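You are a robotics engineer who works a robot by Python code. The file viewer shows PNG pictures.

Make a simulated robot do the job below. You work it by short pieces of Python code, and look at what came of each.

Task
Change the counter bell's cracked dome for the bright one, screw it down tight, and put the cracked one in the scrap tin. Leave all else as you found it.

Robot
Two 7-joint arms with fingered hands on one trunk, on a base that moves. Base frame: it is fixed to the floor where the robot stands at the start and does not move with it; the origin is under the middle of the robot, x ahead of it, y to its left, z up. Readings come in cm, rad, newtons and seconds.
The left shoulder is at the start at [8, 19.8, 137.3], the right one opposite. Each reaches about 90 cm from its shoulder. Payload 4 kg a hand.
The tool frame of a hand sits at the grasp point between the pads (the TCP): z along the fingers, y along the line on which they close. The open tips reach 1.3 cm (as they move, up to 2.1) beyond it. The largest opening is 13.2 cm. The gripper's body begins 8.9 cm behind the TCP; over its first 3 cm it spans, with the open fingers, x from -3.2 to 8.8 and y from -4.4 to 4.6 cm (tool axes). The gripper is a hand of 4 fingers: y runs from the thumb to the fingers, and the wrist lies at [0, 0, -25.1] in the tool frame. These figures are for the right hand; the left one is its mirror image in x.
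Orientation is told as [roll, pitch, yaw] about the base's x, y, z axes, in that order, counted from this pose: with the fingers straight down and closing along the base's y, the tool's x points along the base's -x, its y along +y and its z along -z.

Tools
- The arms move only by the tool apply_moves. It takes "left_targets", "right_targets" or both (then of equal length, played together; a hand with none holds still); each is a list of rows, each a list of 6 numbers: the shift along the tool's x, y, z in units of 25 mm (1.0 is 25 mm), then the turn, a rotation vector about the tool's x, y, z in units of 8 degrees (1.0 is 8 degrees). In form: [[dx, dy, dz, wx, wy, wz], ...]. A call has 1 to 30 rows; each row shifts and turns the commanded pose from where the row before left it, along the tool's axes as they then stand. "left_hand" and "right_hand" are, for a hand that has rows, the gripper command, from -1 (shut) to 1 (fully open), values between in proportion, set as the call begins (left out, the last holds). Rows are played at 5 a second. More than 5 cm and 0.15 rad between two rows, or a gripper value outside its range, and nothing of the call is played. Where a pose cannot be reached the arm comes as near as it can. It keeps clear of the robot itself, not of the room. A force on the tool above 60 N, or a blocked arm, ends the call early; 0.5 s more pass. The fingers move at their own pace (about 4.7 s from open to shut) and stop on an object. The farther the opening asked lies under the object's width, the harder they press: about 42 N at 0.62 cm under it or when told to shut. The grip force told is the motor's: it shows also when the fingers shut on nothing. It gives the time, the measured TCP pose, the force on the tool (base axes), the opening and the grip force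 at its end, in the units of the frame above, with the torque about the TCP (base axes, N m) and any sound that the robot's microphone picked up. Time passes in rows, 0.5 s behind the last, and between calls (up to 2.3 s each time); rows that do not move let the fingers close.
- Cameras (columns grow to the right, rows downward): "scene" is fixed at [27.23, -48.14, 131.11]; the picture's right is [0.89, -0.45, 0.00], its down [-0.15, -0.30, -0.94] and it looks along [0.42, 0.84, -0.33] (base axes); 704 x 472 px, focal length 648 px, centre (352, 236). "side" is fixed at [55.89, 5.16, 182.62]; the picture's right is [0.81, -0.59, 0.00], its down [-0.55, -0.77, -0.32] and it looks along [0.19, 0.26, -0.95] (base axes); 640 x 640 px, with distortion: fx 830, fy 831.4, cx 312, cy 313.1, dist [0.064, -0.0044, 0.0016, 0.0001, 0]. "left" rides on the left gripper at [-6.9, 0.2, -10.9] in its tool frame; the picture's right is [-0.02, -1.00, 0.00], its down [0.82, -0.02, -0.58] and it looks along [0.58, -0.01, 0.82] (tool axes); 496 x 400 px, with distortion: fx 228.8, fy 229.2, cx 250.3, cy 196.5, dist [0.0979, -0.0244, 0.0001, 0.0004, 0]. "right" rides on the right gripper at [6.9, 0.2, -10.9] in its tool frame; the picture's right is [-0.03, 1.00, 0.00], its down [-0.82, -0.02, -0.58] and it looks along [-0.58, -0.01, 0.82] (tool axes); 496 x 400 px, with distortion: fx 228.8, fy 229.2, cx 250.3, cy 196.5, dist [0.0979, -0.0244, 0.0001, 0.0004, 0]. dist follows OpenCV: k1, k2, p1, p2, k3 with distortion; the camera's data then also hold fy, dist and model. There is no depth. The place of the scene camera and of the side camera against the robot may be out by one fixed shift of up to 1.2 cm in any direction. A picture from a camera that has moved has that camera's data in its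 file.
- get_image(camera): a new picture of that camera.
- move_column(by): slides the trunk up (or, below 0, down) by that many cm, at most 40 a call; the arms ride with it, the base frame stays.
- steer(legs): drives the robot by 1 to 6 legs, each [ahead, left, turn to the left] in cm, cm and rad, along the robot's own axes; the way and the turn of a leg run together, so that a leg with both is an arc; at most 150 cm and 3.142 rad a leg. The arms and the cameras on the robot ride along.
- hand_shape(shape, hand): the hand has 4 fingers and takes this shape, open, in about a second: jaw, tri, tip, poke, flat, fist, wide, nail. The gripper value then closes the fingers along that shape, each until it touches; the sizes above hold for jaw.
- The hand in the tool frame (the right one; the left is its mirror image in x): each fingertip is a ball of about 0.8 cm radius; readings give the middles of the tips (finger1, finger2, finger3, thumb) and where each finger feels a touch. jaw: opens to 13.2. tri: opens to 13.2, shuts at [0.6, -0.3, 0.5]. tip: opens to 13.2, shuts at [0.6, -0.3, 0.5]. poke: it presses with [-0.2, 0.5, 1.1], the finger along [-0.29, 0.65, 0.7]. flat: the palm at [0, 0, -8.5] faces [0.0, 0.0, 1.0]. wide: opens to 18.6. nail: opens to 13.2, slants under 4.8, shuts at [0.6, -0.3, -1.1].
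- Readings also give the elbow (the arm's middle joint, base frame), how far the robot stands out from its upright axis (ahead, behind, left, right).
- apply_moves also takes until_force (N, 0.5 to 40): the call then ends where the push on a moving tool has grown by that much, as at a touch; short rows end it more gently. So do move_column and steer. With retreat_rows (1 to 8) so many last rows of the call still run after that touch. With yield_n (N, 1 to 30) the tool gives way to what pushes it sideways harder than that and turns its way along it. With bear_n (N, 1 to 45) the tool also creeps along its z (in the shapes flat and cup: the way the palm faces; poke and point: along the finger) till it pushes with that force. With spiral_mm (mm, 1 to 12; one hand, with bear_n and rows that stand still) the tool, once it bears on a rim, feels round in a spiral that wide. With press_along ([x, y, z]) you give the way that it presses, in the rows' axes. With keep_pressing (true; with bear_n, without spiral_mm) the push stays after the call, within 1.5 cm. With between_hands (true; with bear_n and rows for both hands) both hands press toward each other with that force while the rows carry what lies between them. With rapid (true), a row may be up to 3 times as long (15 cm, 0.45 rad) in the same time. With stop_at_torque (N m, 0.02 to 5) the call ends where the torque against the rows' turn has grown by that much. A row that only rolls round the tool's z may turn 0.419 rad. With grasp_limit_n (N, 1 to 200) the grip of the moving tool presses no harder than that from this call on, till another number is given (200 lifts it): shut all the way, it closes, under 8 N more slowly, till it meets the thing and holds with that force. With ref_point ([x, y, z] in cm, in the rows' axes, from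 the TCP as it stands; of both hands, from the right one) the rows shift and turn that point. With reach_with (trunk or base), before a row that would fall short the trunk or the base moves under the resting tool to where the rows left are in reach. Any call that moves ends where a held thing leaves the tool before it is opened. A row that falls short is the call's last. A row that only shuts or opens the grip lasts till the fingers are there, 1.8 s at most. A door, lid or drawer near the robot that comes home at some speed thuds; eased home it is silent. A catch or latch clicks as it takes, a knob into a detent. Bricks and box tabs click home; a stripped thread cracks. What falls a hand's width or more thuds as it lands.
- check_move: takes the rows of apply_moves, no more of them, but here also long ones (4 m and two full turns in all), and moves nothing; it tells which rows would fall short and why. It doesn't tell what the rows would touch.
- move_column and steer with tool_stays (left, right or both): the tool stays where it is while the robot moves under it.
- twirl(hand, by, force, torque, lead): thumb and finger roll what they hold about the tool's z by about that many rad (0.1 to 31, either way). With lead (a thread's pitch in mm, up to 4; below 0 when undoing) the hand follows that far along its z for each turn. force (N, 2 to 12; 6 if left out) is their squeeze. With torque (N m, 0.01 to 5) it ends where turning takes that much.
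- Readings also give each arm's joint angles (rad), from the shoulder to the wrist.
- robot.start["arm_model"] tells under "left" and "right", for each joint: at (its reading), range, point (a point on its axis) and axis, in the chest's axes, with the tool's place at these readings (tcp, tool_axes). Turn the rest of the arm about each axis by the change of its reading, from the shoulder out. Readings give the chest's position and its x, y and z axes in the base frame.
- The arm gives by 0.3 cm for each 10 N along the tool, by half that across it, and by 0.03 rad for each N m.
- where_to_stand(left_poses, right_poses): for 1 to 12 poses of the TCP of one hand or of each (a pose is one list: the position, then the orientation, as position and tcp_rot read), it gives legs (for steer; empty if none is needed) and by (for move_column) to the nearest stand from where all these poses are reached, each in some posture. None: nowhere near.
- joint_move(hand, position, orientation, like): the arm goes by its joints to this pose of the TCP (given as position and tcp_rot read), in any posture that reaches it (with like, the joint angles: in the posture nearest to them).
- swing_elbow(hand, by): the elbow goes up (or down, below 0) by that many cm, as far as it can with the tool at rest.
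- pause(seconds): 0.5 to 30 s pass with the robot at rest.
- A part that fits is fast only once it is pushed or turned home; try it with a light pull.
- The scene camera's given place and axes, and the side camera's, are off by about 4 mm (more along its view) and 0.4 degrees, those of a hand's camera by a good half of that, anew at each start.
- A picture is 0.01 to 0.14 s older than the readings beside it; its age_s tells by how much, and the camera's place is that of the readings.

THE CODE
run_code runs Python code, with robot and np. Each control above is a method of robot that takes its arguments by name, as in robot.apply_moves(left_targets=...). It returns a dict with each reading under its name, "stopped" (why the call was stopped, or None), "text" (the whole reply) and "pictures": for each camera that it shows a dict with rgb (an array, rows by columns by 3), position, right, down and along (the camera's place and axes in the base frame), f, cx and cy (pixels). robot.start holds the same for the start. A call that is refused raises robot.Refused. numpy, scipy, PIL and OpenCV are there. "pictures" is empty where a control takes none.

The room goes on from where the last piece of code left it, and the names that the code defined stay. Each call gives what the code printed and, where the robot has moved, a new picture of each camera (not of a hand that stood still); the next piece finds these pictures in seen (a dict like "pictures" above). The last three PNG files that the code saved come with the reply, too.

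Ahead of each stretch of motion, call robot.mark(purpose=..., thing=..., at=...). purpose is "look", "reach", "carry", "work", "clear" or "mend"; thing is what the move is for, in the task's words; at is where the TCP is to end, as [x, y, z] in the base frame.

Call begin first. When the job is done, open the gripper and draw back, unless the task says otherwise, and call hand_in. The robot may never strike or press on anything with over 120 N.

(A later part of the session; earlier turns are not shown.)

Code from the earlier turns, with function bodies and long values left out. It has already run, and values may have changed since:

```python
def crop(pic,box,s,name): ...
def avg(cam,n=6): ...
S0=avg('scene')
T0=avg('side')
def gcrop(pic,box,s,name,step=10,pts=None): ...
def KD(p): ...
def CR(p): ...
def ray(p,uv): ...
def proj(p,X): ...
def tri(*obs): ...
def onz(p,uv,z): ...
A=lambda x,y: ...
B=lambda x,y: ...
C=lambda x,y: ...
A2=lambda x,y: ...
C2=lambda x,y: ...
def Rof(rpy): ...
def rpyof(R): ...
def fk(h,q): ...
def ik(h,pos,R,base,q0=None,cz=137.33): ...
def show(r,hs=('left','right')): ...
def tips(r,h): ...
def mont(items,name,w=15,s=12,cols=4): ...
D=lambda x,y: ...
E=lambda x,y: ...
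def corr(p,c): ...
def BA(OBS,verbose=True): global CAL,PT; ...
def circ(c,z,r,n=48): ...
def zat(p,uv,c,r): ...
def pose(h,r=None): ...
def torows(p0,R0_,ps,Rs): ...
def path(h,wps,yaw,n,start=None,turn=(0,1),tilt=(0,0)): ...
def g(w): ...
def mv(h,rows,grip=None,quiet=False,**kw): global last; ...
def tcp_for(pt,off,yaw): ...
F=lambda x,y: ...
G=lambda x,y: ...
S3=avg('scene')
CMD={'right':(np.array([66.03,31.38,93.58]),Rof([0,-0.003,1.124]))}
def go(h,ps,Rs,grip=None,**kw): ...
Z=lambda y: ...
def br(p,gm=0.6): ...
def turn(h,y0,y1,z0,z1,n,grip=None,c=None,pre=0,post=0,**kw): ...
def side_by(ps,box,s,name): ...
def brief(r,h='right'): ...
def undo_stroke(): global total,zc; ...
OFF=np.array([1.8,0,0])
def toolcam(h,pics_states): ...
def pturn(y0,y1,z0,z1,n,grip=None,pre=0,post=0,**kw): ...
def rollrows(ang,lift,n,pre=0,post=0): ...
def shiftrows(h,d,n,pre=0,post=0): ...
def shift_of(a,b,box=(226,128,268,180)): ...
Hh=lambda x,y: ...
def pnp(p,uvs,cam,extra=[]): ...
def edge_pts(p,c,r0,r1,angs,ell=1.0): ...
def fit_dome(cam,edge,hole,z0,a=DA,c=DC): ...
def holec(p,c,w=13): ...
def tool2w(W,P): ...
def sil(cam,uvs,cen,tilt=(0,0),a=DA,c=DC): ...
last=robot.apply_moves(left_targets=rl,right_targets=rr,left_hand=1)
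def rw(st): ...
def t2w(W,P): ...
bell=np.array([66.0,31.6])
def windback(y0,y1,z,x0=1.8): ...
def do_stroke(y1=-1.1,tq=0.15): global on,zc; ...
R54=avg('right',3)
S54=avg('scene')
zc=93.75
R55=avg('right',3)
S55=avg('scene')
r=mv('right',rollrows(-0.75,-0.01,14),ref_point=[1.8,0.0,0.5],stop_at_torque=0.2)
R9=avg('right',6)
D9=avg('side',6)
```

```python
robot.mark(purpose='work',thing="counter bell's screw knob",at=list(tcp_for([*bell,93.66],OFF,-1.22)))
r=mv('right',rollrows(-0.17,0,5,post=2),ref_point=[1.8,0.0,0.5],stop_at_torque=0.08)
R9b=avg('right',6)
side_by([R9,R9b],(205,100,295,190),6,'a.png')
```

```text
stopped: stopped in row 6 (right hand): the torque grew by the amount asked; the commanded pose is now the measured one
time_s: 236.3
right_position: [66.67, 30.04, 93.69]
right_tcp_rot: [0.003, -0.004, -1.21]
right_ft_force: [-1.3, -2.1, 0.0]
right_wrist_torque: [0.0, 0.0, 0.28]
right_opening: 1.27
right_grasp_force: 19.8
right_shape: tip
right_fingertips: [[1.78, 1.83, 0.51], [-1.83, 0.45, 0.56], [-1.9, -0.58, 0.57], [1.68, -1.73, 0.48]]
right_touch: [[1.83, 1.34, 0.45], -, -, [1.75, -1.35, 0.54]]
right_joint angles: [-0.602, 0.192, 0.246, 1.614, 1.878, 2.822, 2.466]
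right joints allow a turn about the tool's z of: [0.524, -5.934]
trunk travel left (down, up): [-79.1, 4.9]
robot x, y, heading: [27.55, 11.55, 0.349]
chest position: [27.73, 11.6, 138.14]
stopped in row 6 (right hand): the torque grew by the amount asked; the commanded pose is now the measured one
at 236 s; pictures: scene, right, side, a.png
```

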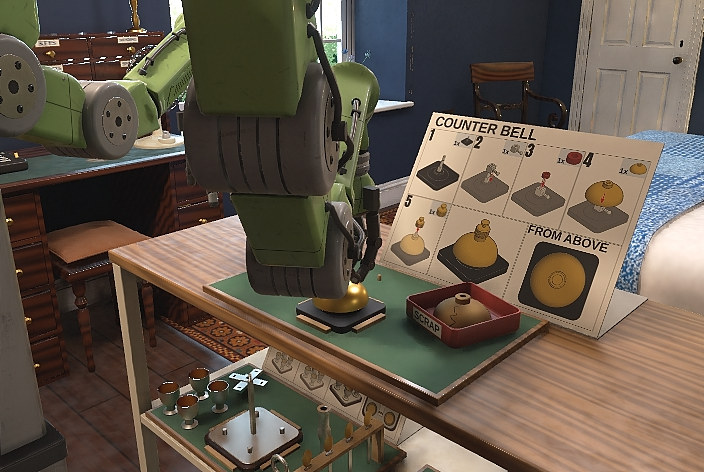

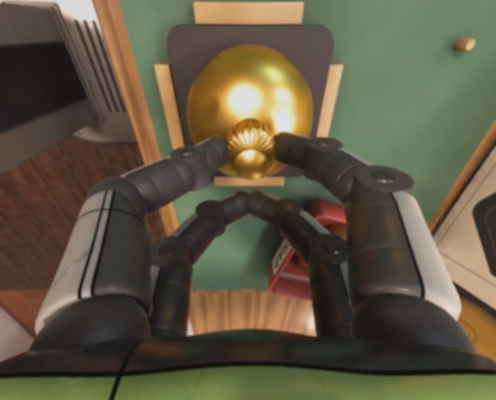

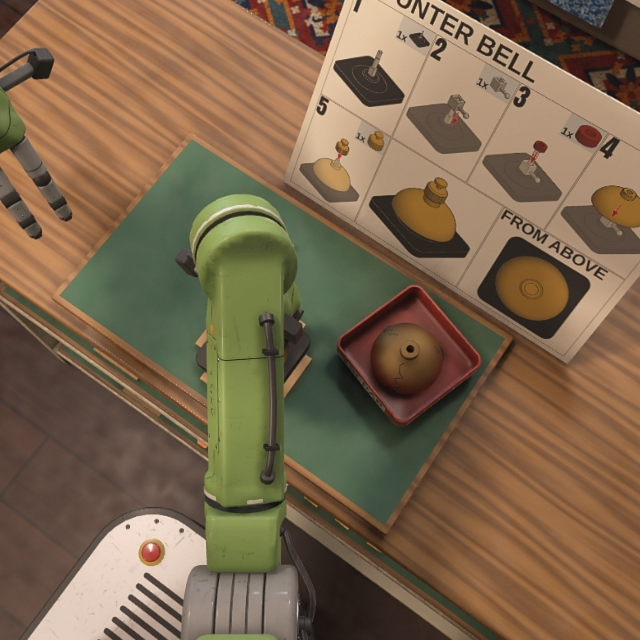

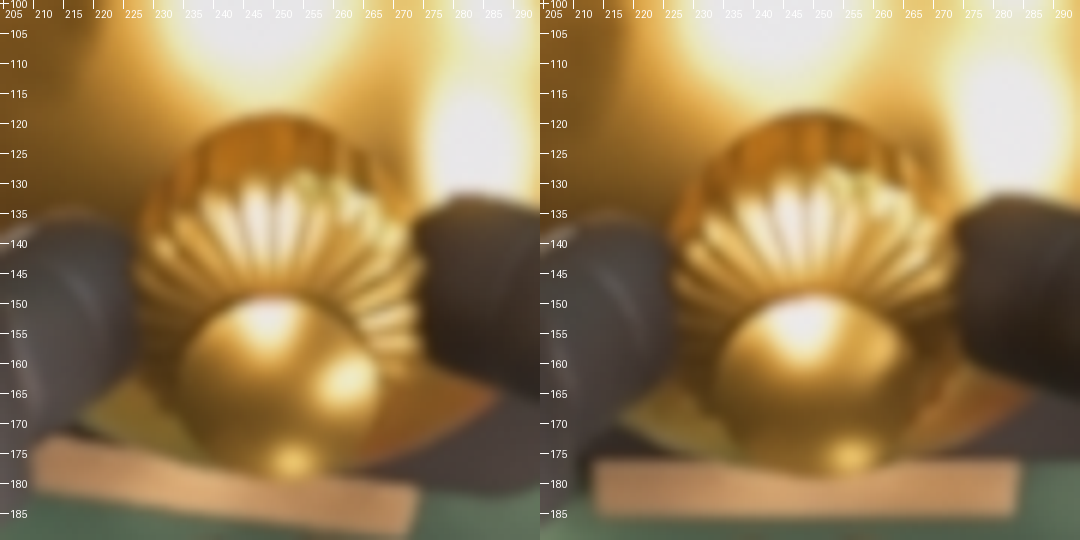

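```python
p,Rr=pose('right')
for yw in (None,-0.6,0.0):
    rows=[[0.]*6]*4+path('right',[p+[0,0,1.2],p+[0,0,2.8],p+[1.8,-5,4.9],np.array([79,-4,100.5])],yw,20,turn=(0.1,1))
    c=robot.check_move(right_targets=rows)
    print(yw,c['text'][:600]); print('max step',np.max(np.linalg.norm(np.array(rows)[:,:3],axis=1))*2.5)
```

```text
None every row is in reach
right fingertips at the last pose, as now bent (base frame): [[79.9, -1.8, 99.9], [79.8, -5.7, 99.9], [78.9, -6.0, 99.9], [76.6, -3.1, 99.9]]
max step 2.6736342197972753
-0.6 every row is in reach
right fingertips at the last pose, as now bent (base frame): [[78.3, -1.6, 99.9], [80.5, -4.8, 99.9], [79.9, -5.6, 99.9], [76.4, -4.5, 99.9]]
max step 2.673634219797276
0.0 every row is in reach
right fingertips at the last pose, as now bent (base frame): [[77.0, -2.3, 99.9], [80.6, -3.7, 99.9], [80.6, -4.7, 99.9], [77.0, -5.8, 99.9]]
max step 2.6736342197972762
at 236 s; pictures: scene, side
```

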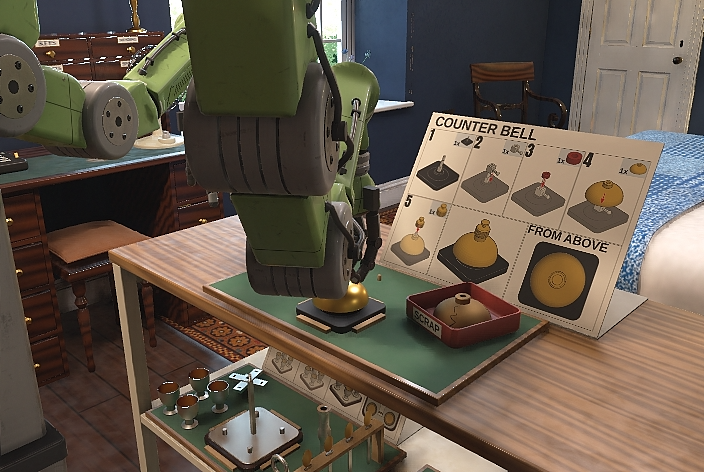

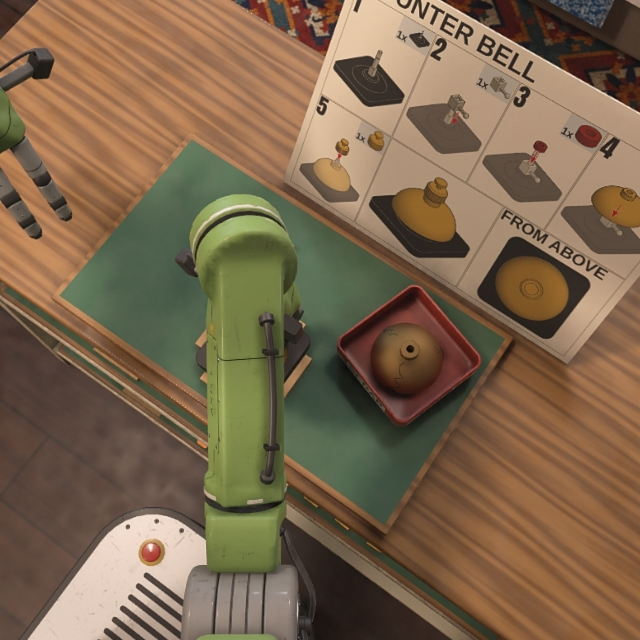

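```python
pic=seen['side']
def onz(pic,u,v,z):
    d=np.array(pic['along'])+np.array(pic['right'])*(u-pic['cx'])/pic['f']+np.array(pic['down'])*(v-pic['cy'])/pic['f']
    o=np.array(pic['position'],float); return o+d*(z-o[2])/d[2]
A=onz(pic,285,185,86); B=onz(pic,570,360,86); print(A,B,onz(pic,408,352,90))
n_=np.array([-(B-A)[1],(B-A)[0]]); n_/=np.linalg.norm(n_)
for q in (p,np.array([74,12,99]),np.array([79,-4,100.5])): print(q,(A[:2]-q[:2])@n_)
```

```text
[82.578 48.107 86.   ] [96.873  8.748 86.   ] [80.58  20.328 90.   ]
[66.67 30.04 93.69] 21.120399004252125
[74 12 99] 20.38917488133394
[ 79.   -4.  100.5] 21.15157091848499
at 236 s; pictures: none, as the robot has not moved
```

```python
robot.mark(purpose='clear',thing="counter bell's screw knob",at=[79,-4,100.5])
rows=[[0.]*6]*4+path('right',[p+[0,0,1.2],p+[0,0,2.8],p+[1.8,-5,4.9],np.array([79,-4,100.5])],-0.6,20,turn=(0.1,1))
r=mv('right',rows,1.0,grasp_limit_n=200)
SF=avg('scene',8); TF=avg('side',8)
side_by([S3,SF],(320,245,360,300),12,'a.png')
```

```text
stopped: None
time_s: 243.8
right_position: [78.55, -4.11, 100.54]
right_tcp_rot: [0.003, 0.001, -0.611]
right_ft_force: [-0.2, 0.3, -0.1]
right_wrist_torque: [0.03, 0.0, 0.01]
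right_opening: 13.19
right_grasp_force: 0.1
right_shape: tip
right_fingertips: [[1.77, 7.44, 0.57], [-1.79, 7.43, 0.66], [-1.79, -7.36, 0.65], [1.79, -7.43, 0.57]]
right_joint angles: [0.34, -0.525, 1.471, 1.042, 2.059, 2.627, 1.101]
right joints allow a turn about the tool's z of: [2.094, -4.189]
trunk travel left (down, up): [-79.1, 4.9]
robot x, y, heading: [27.55, 11.56, 0.349]
chest position: [27.89, 11.52, 138.06]
at 244 s; pictures: scene, right, side, a.png
```

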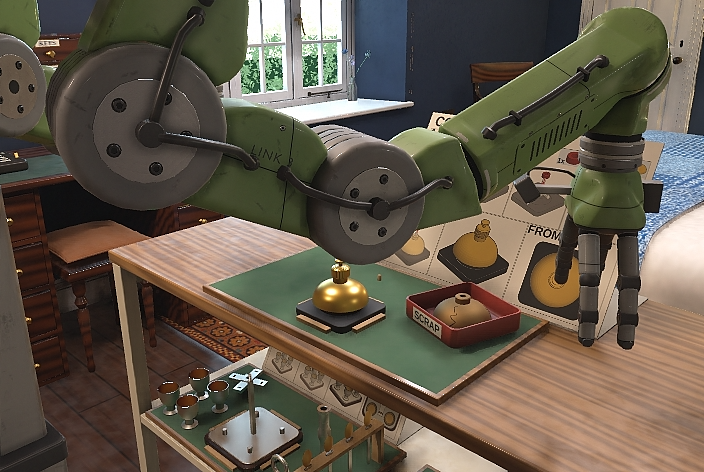

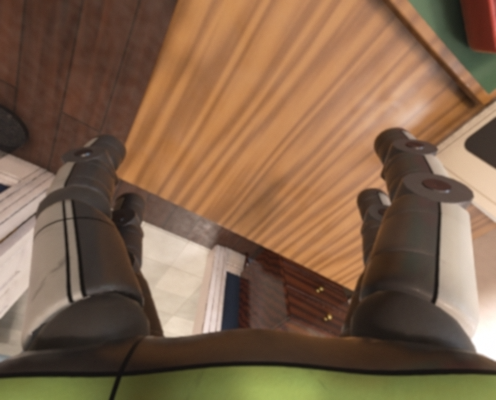

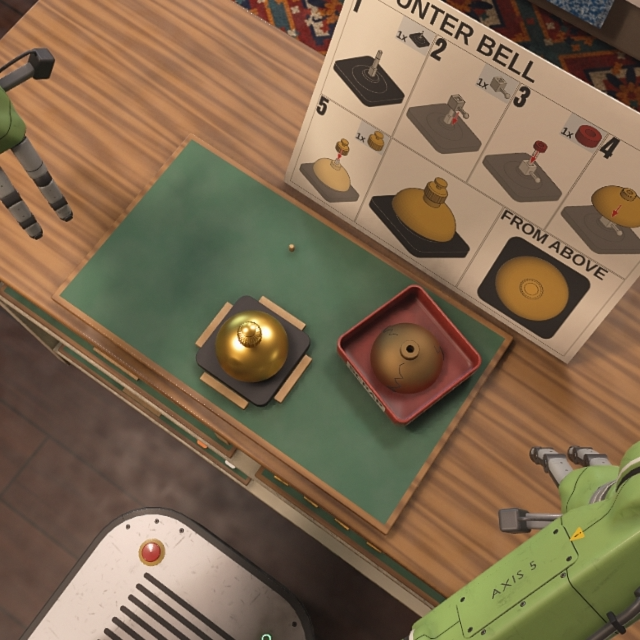

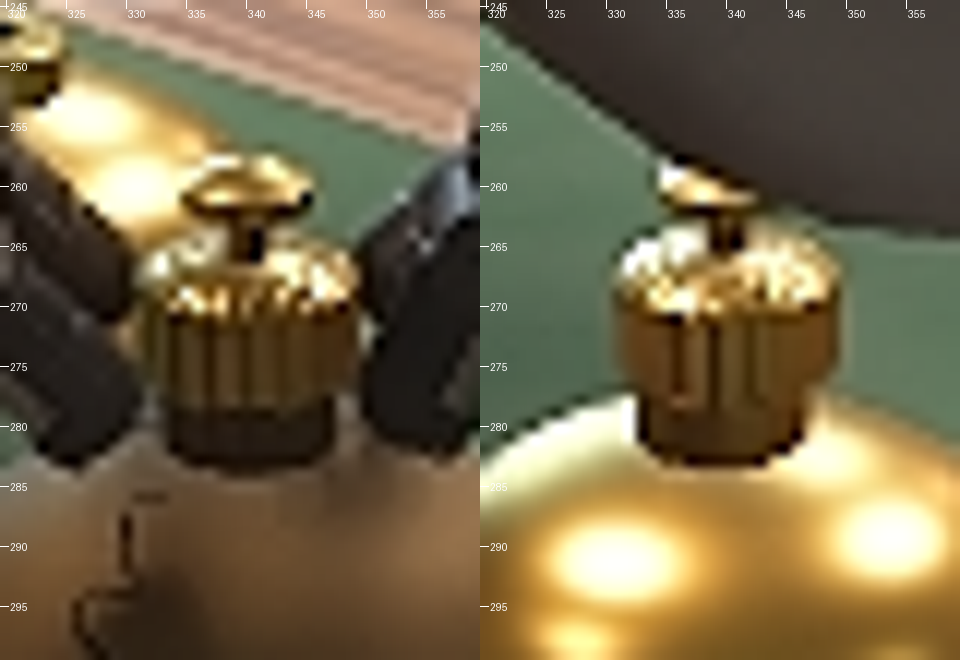

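```python
side_by([T0,TF],(40,120,530,540),1.6,'a.png') if False else side_by([T0,TF],(40,120,530,540),2,'a.png')
side_by([S0,SF],(285,235,395,345),6,'b.png')
```

```text
at 244 s; pictures: a.png, b.png
```

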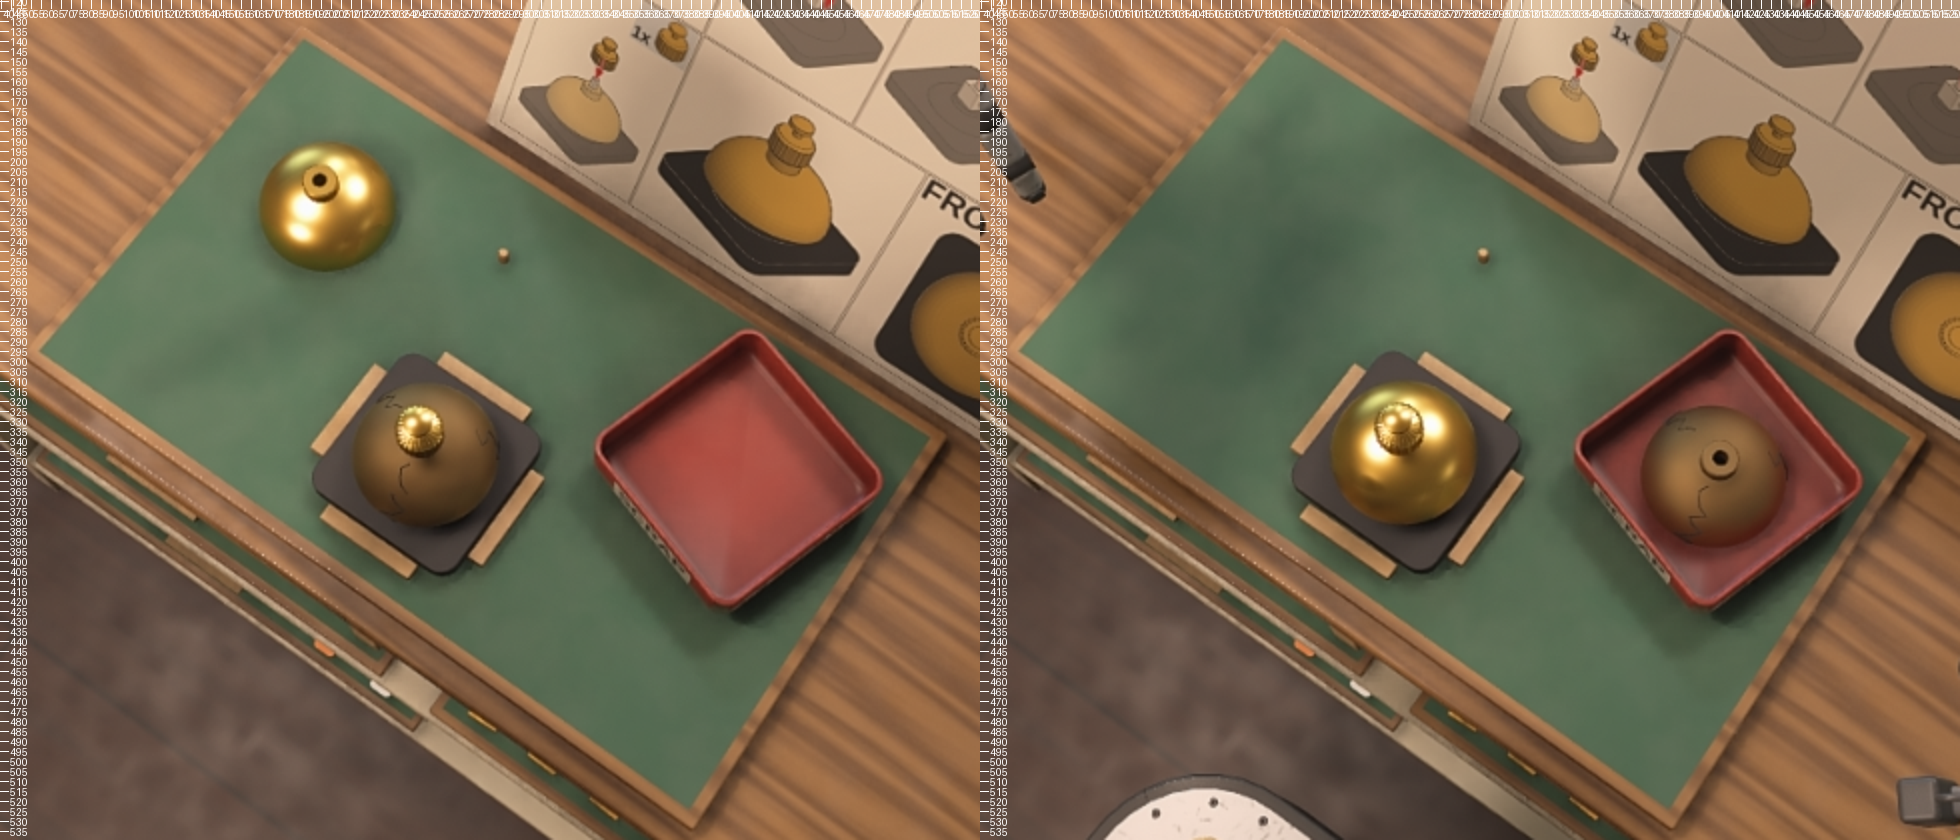

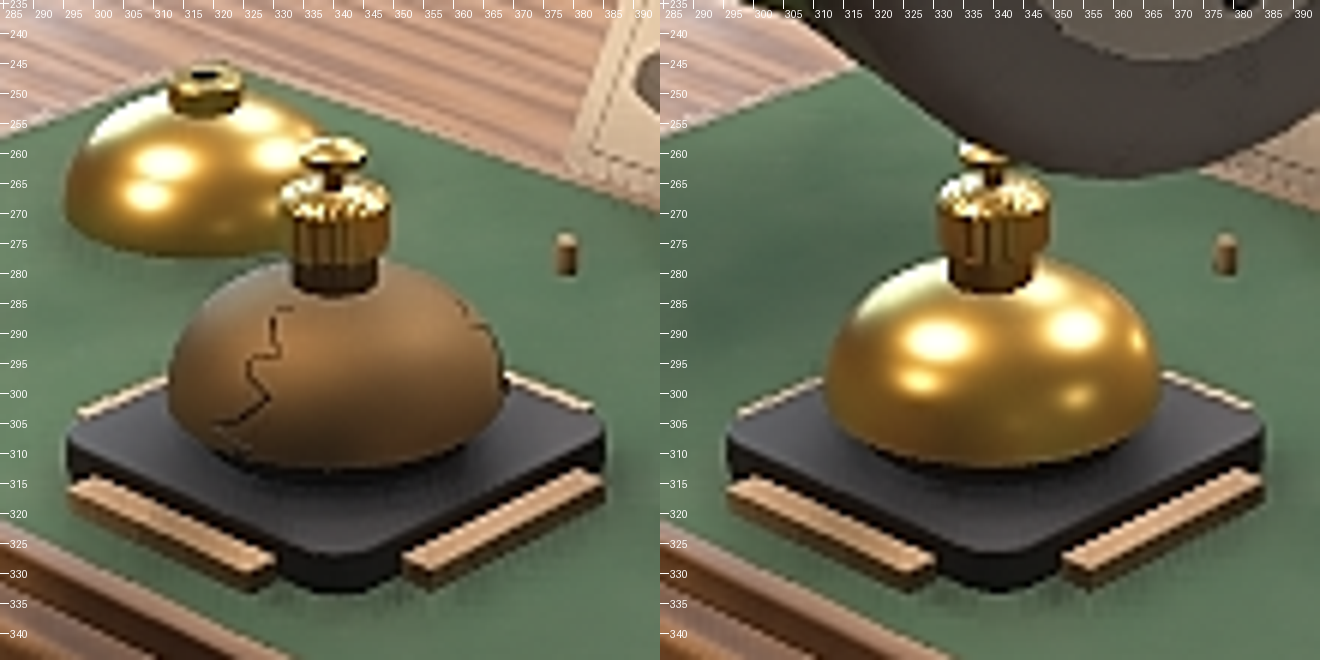

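Request:
hand_in()

```text
Handed in.
```

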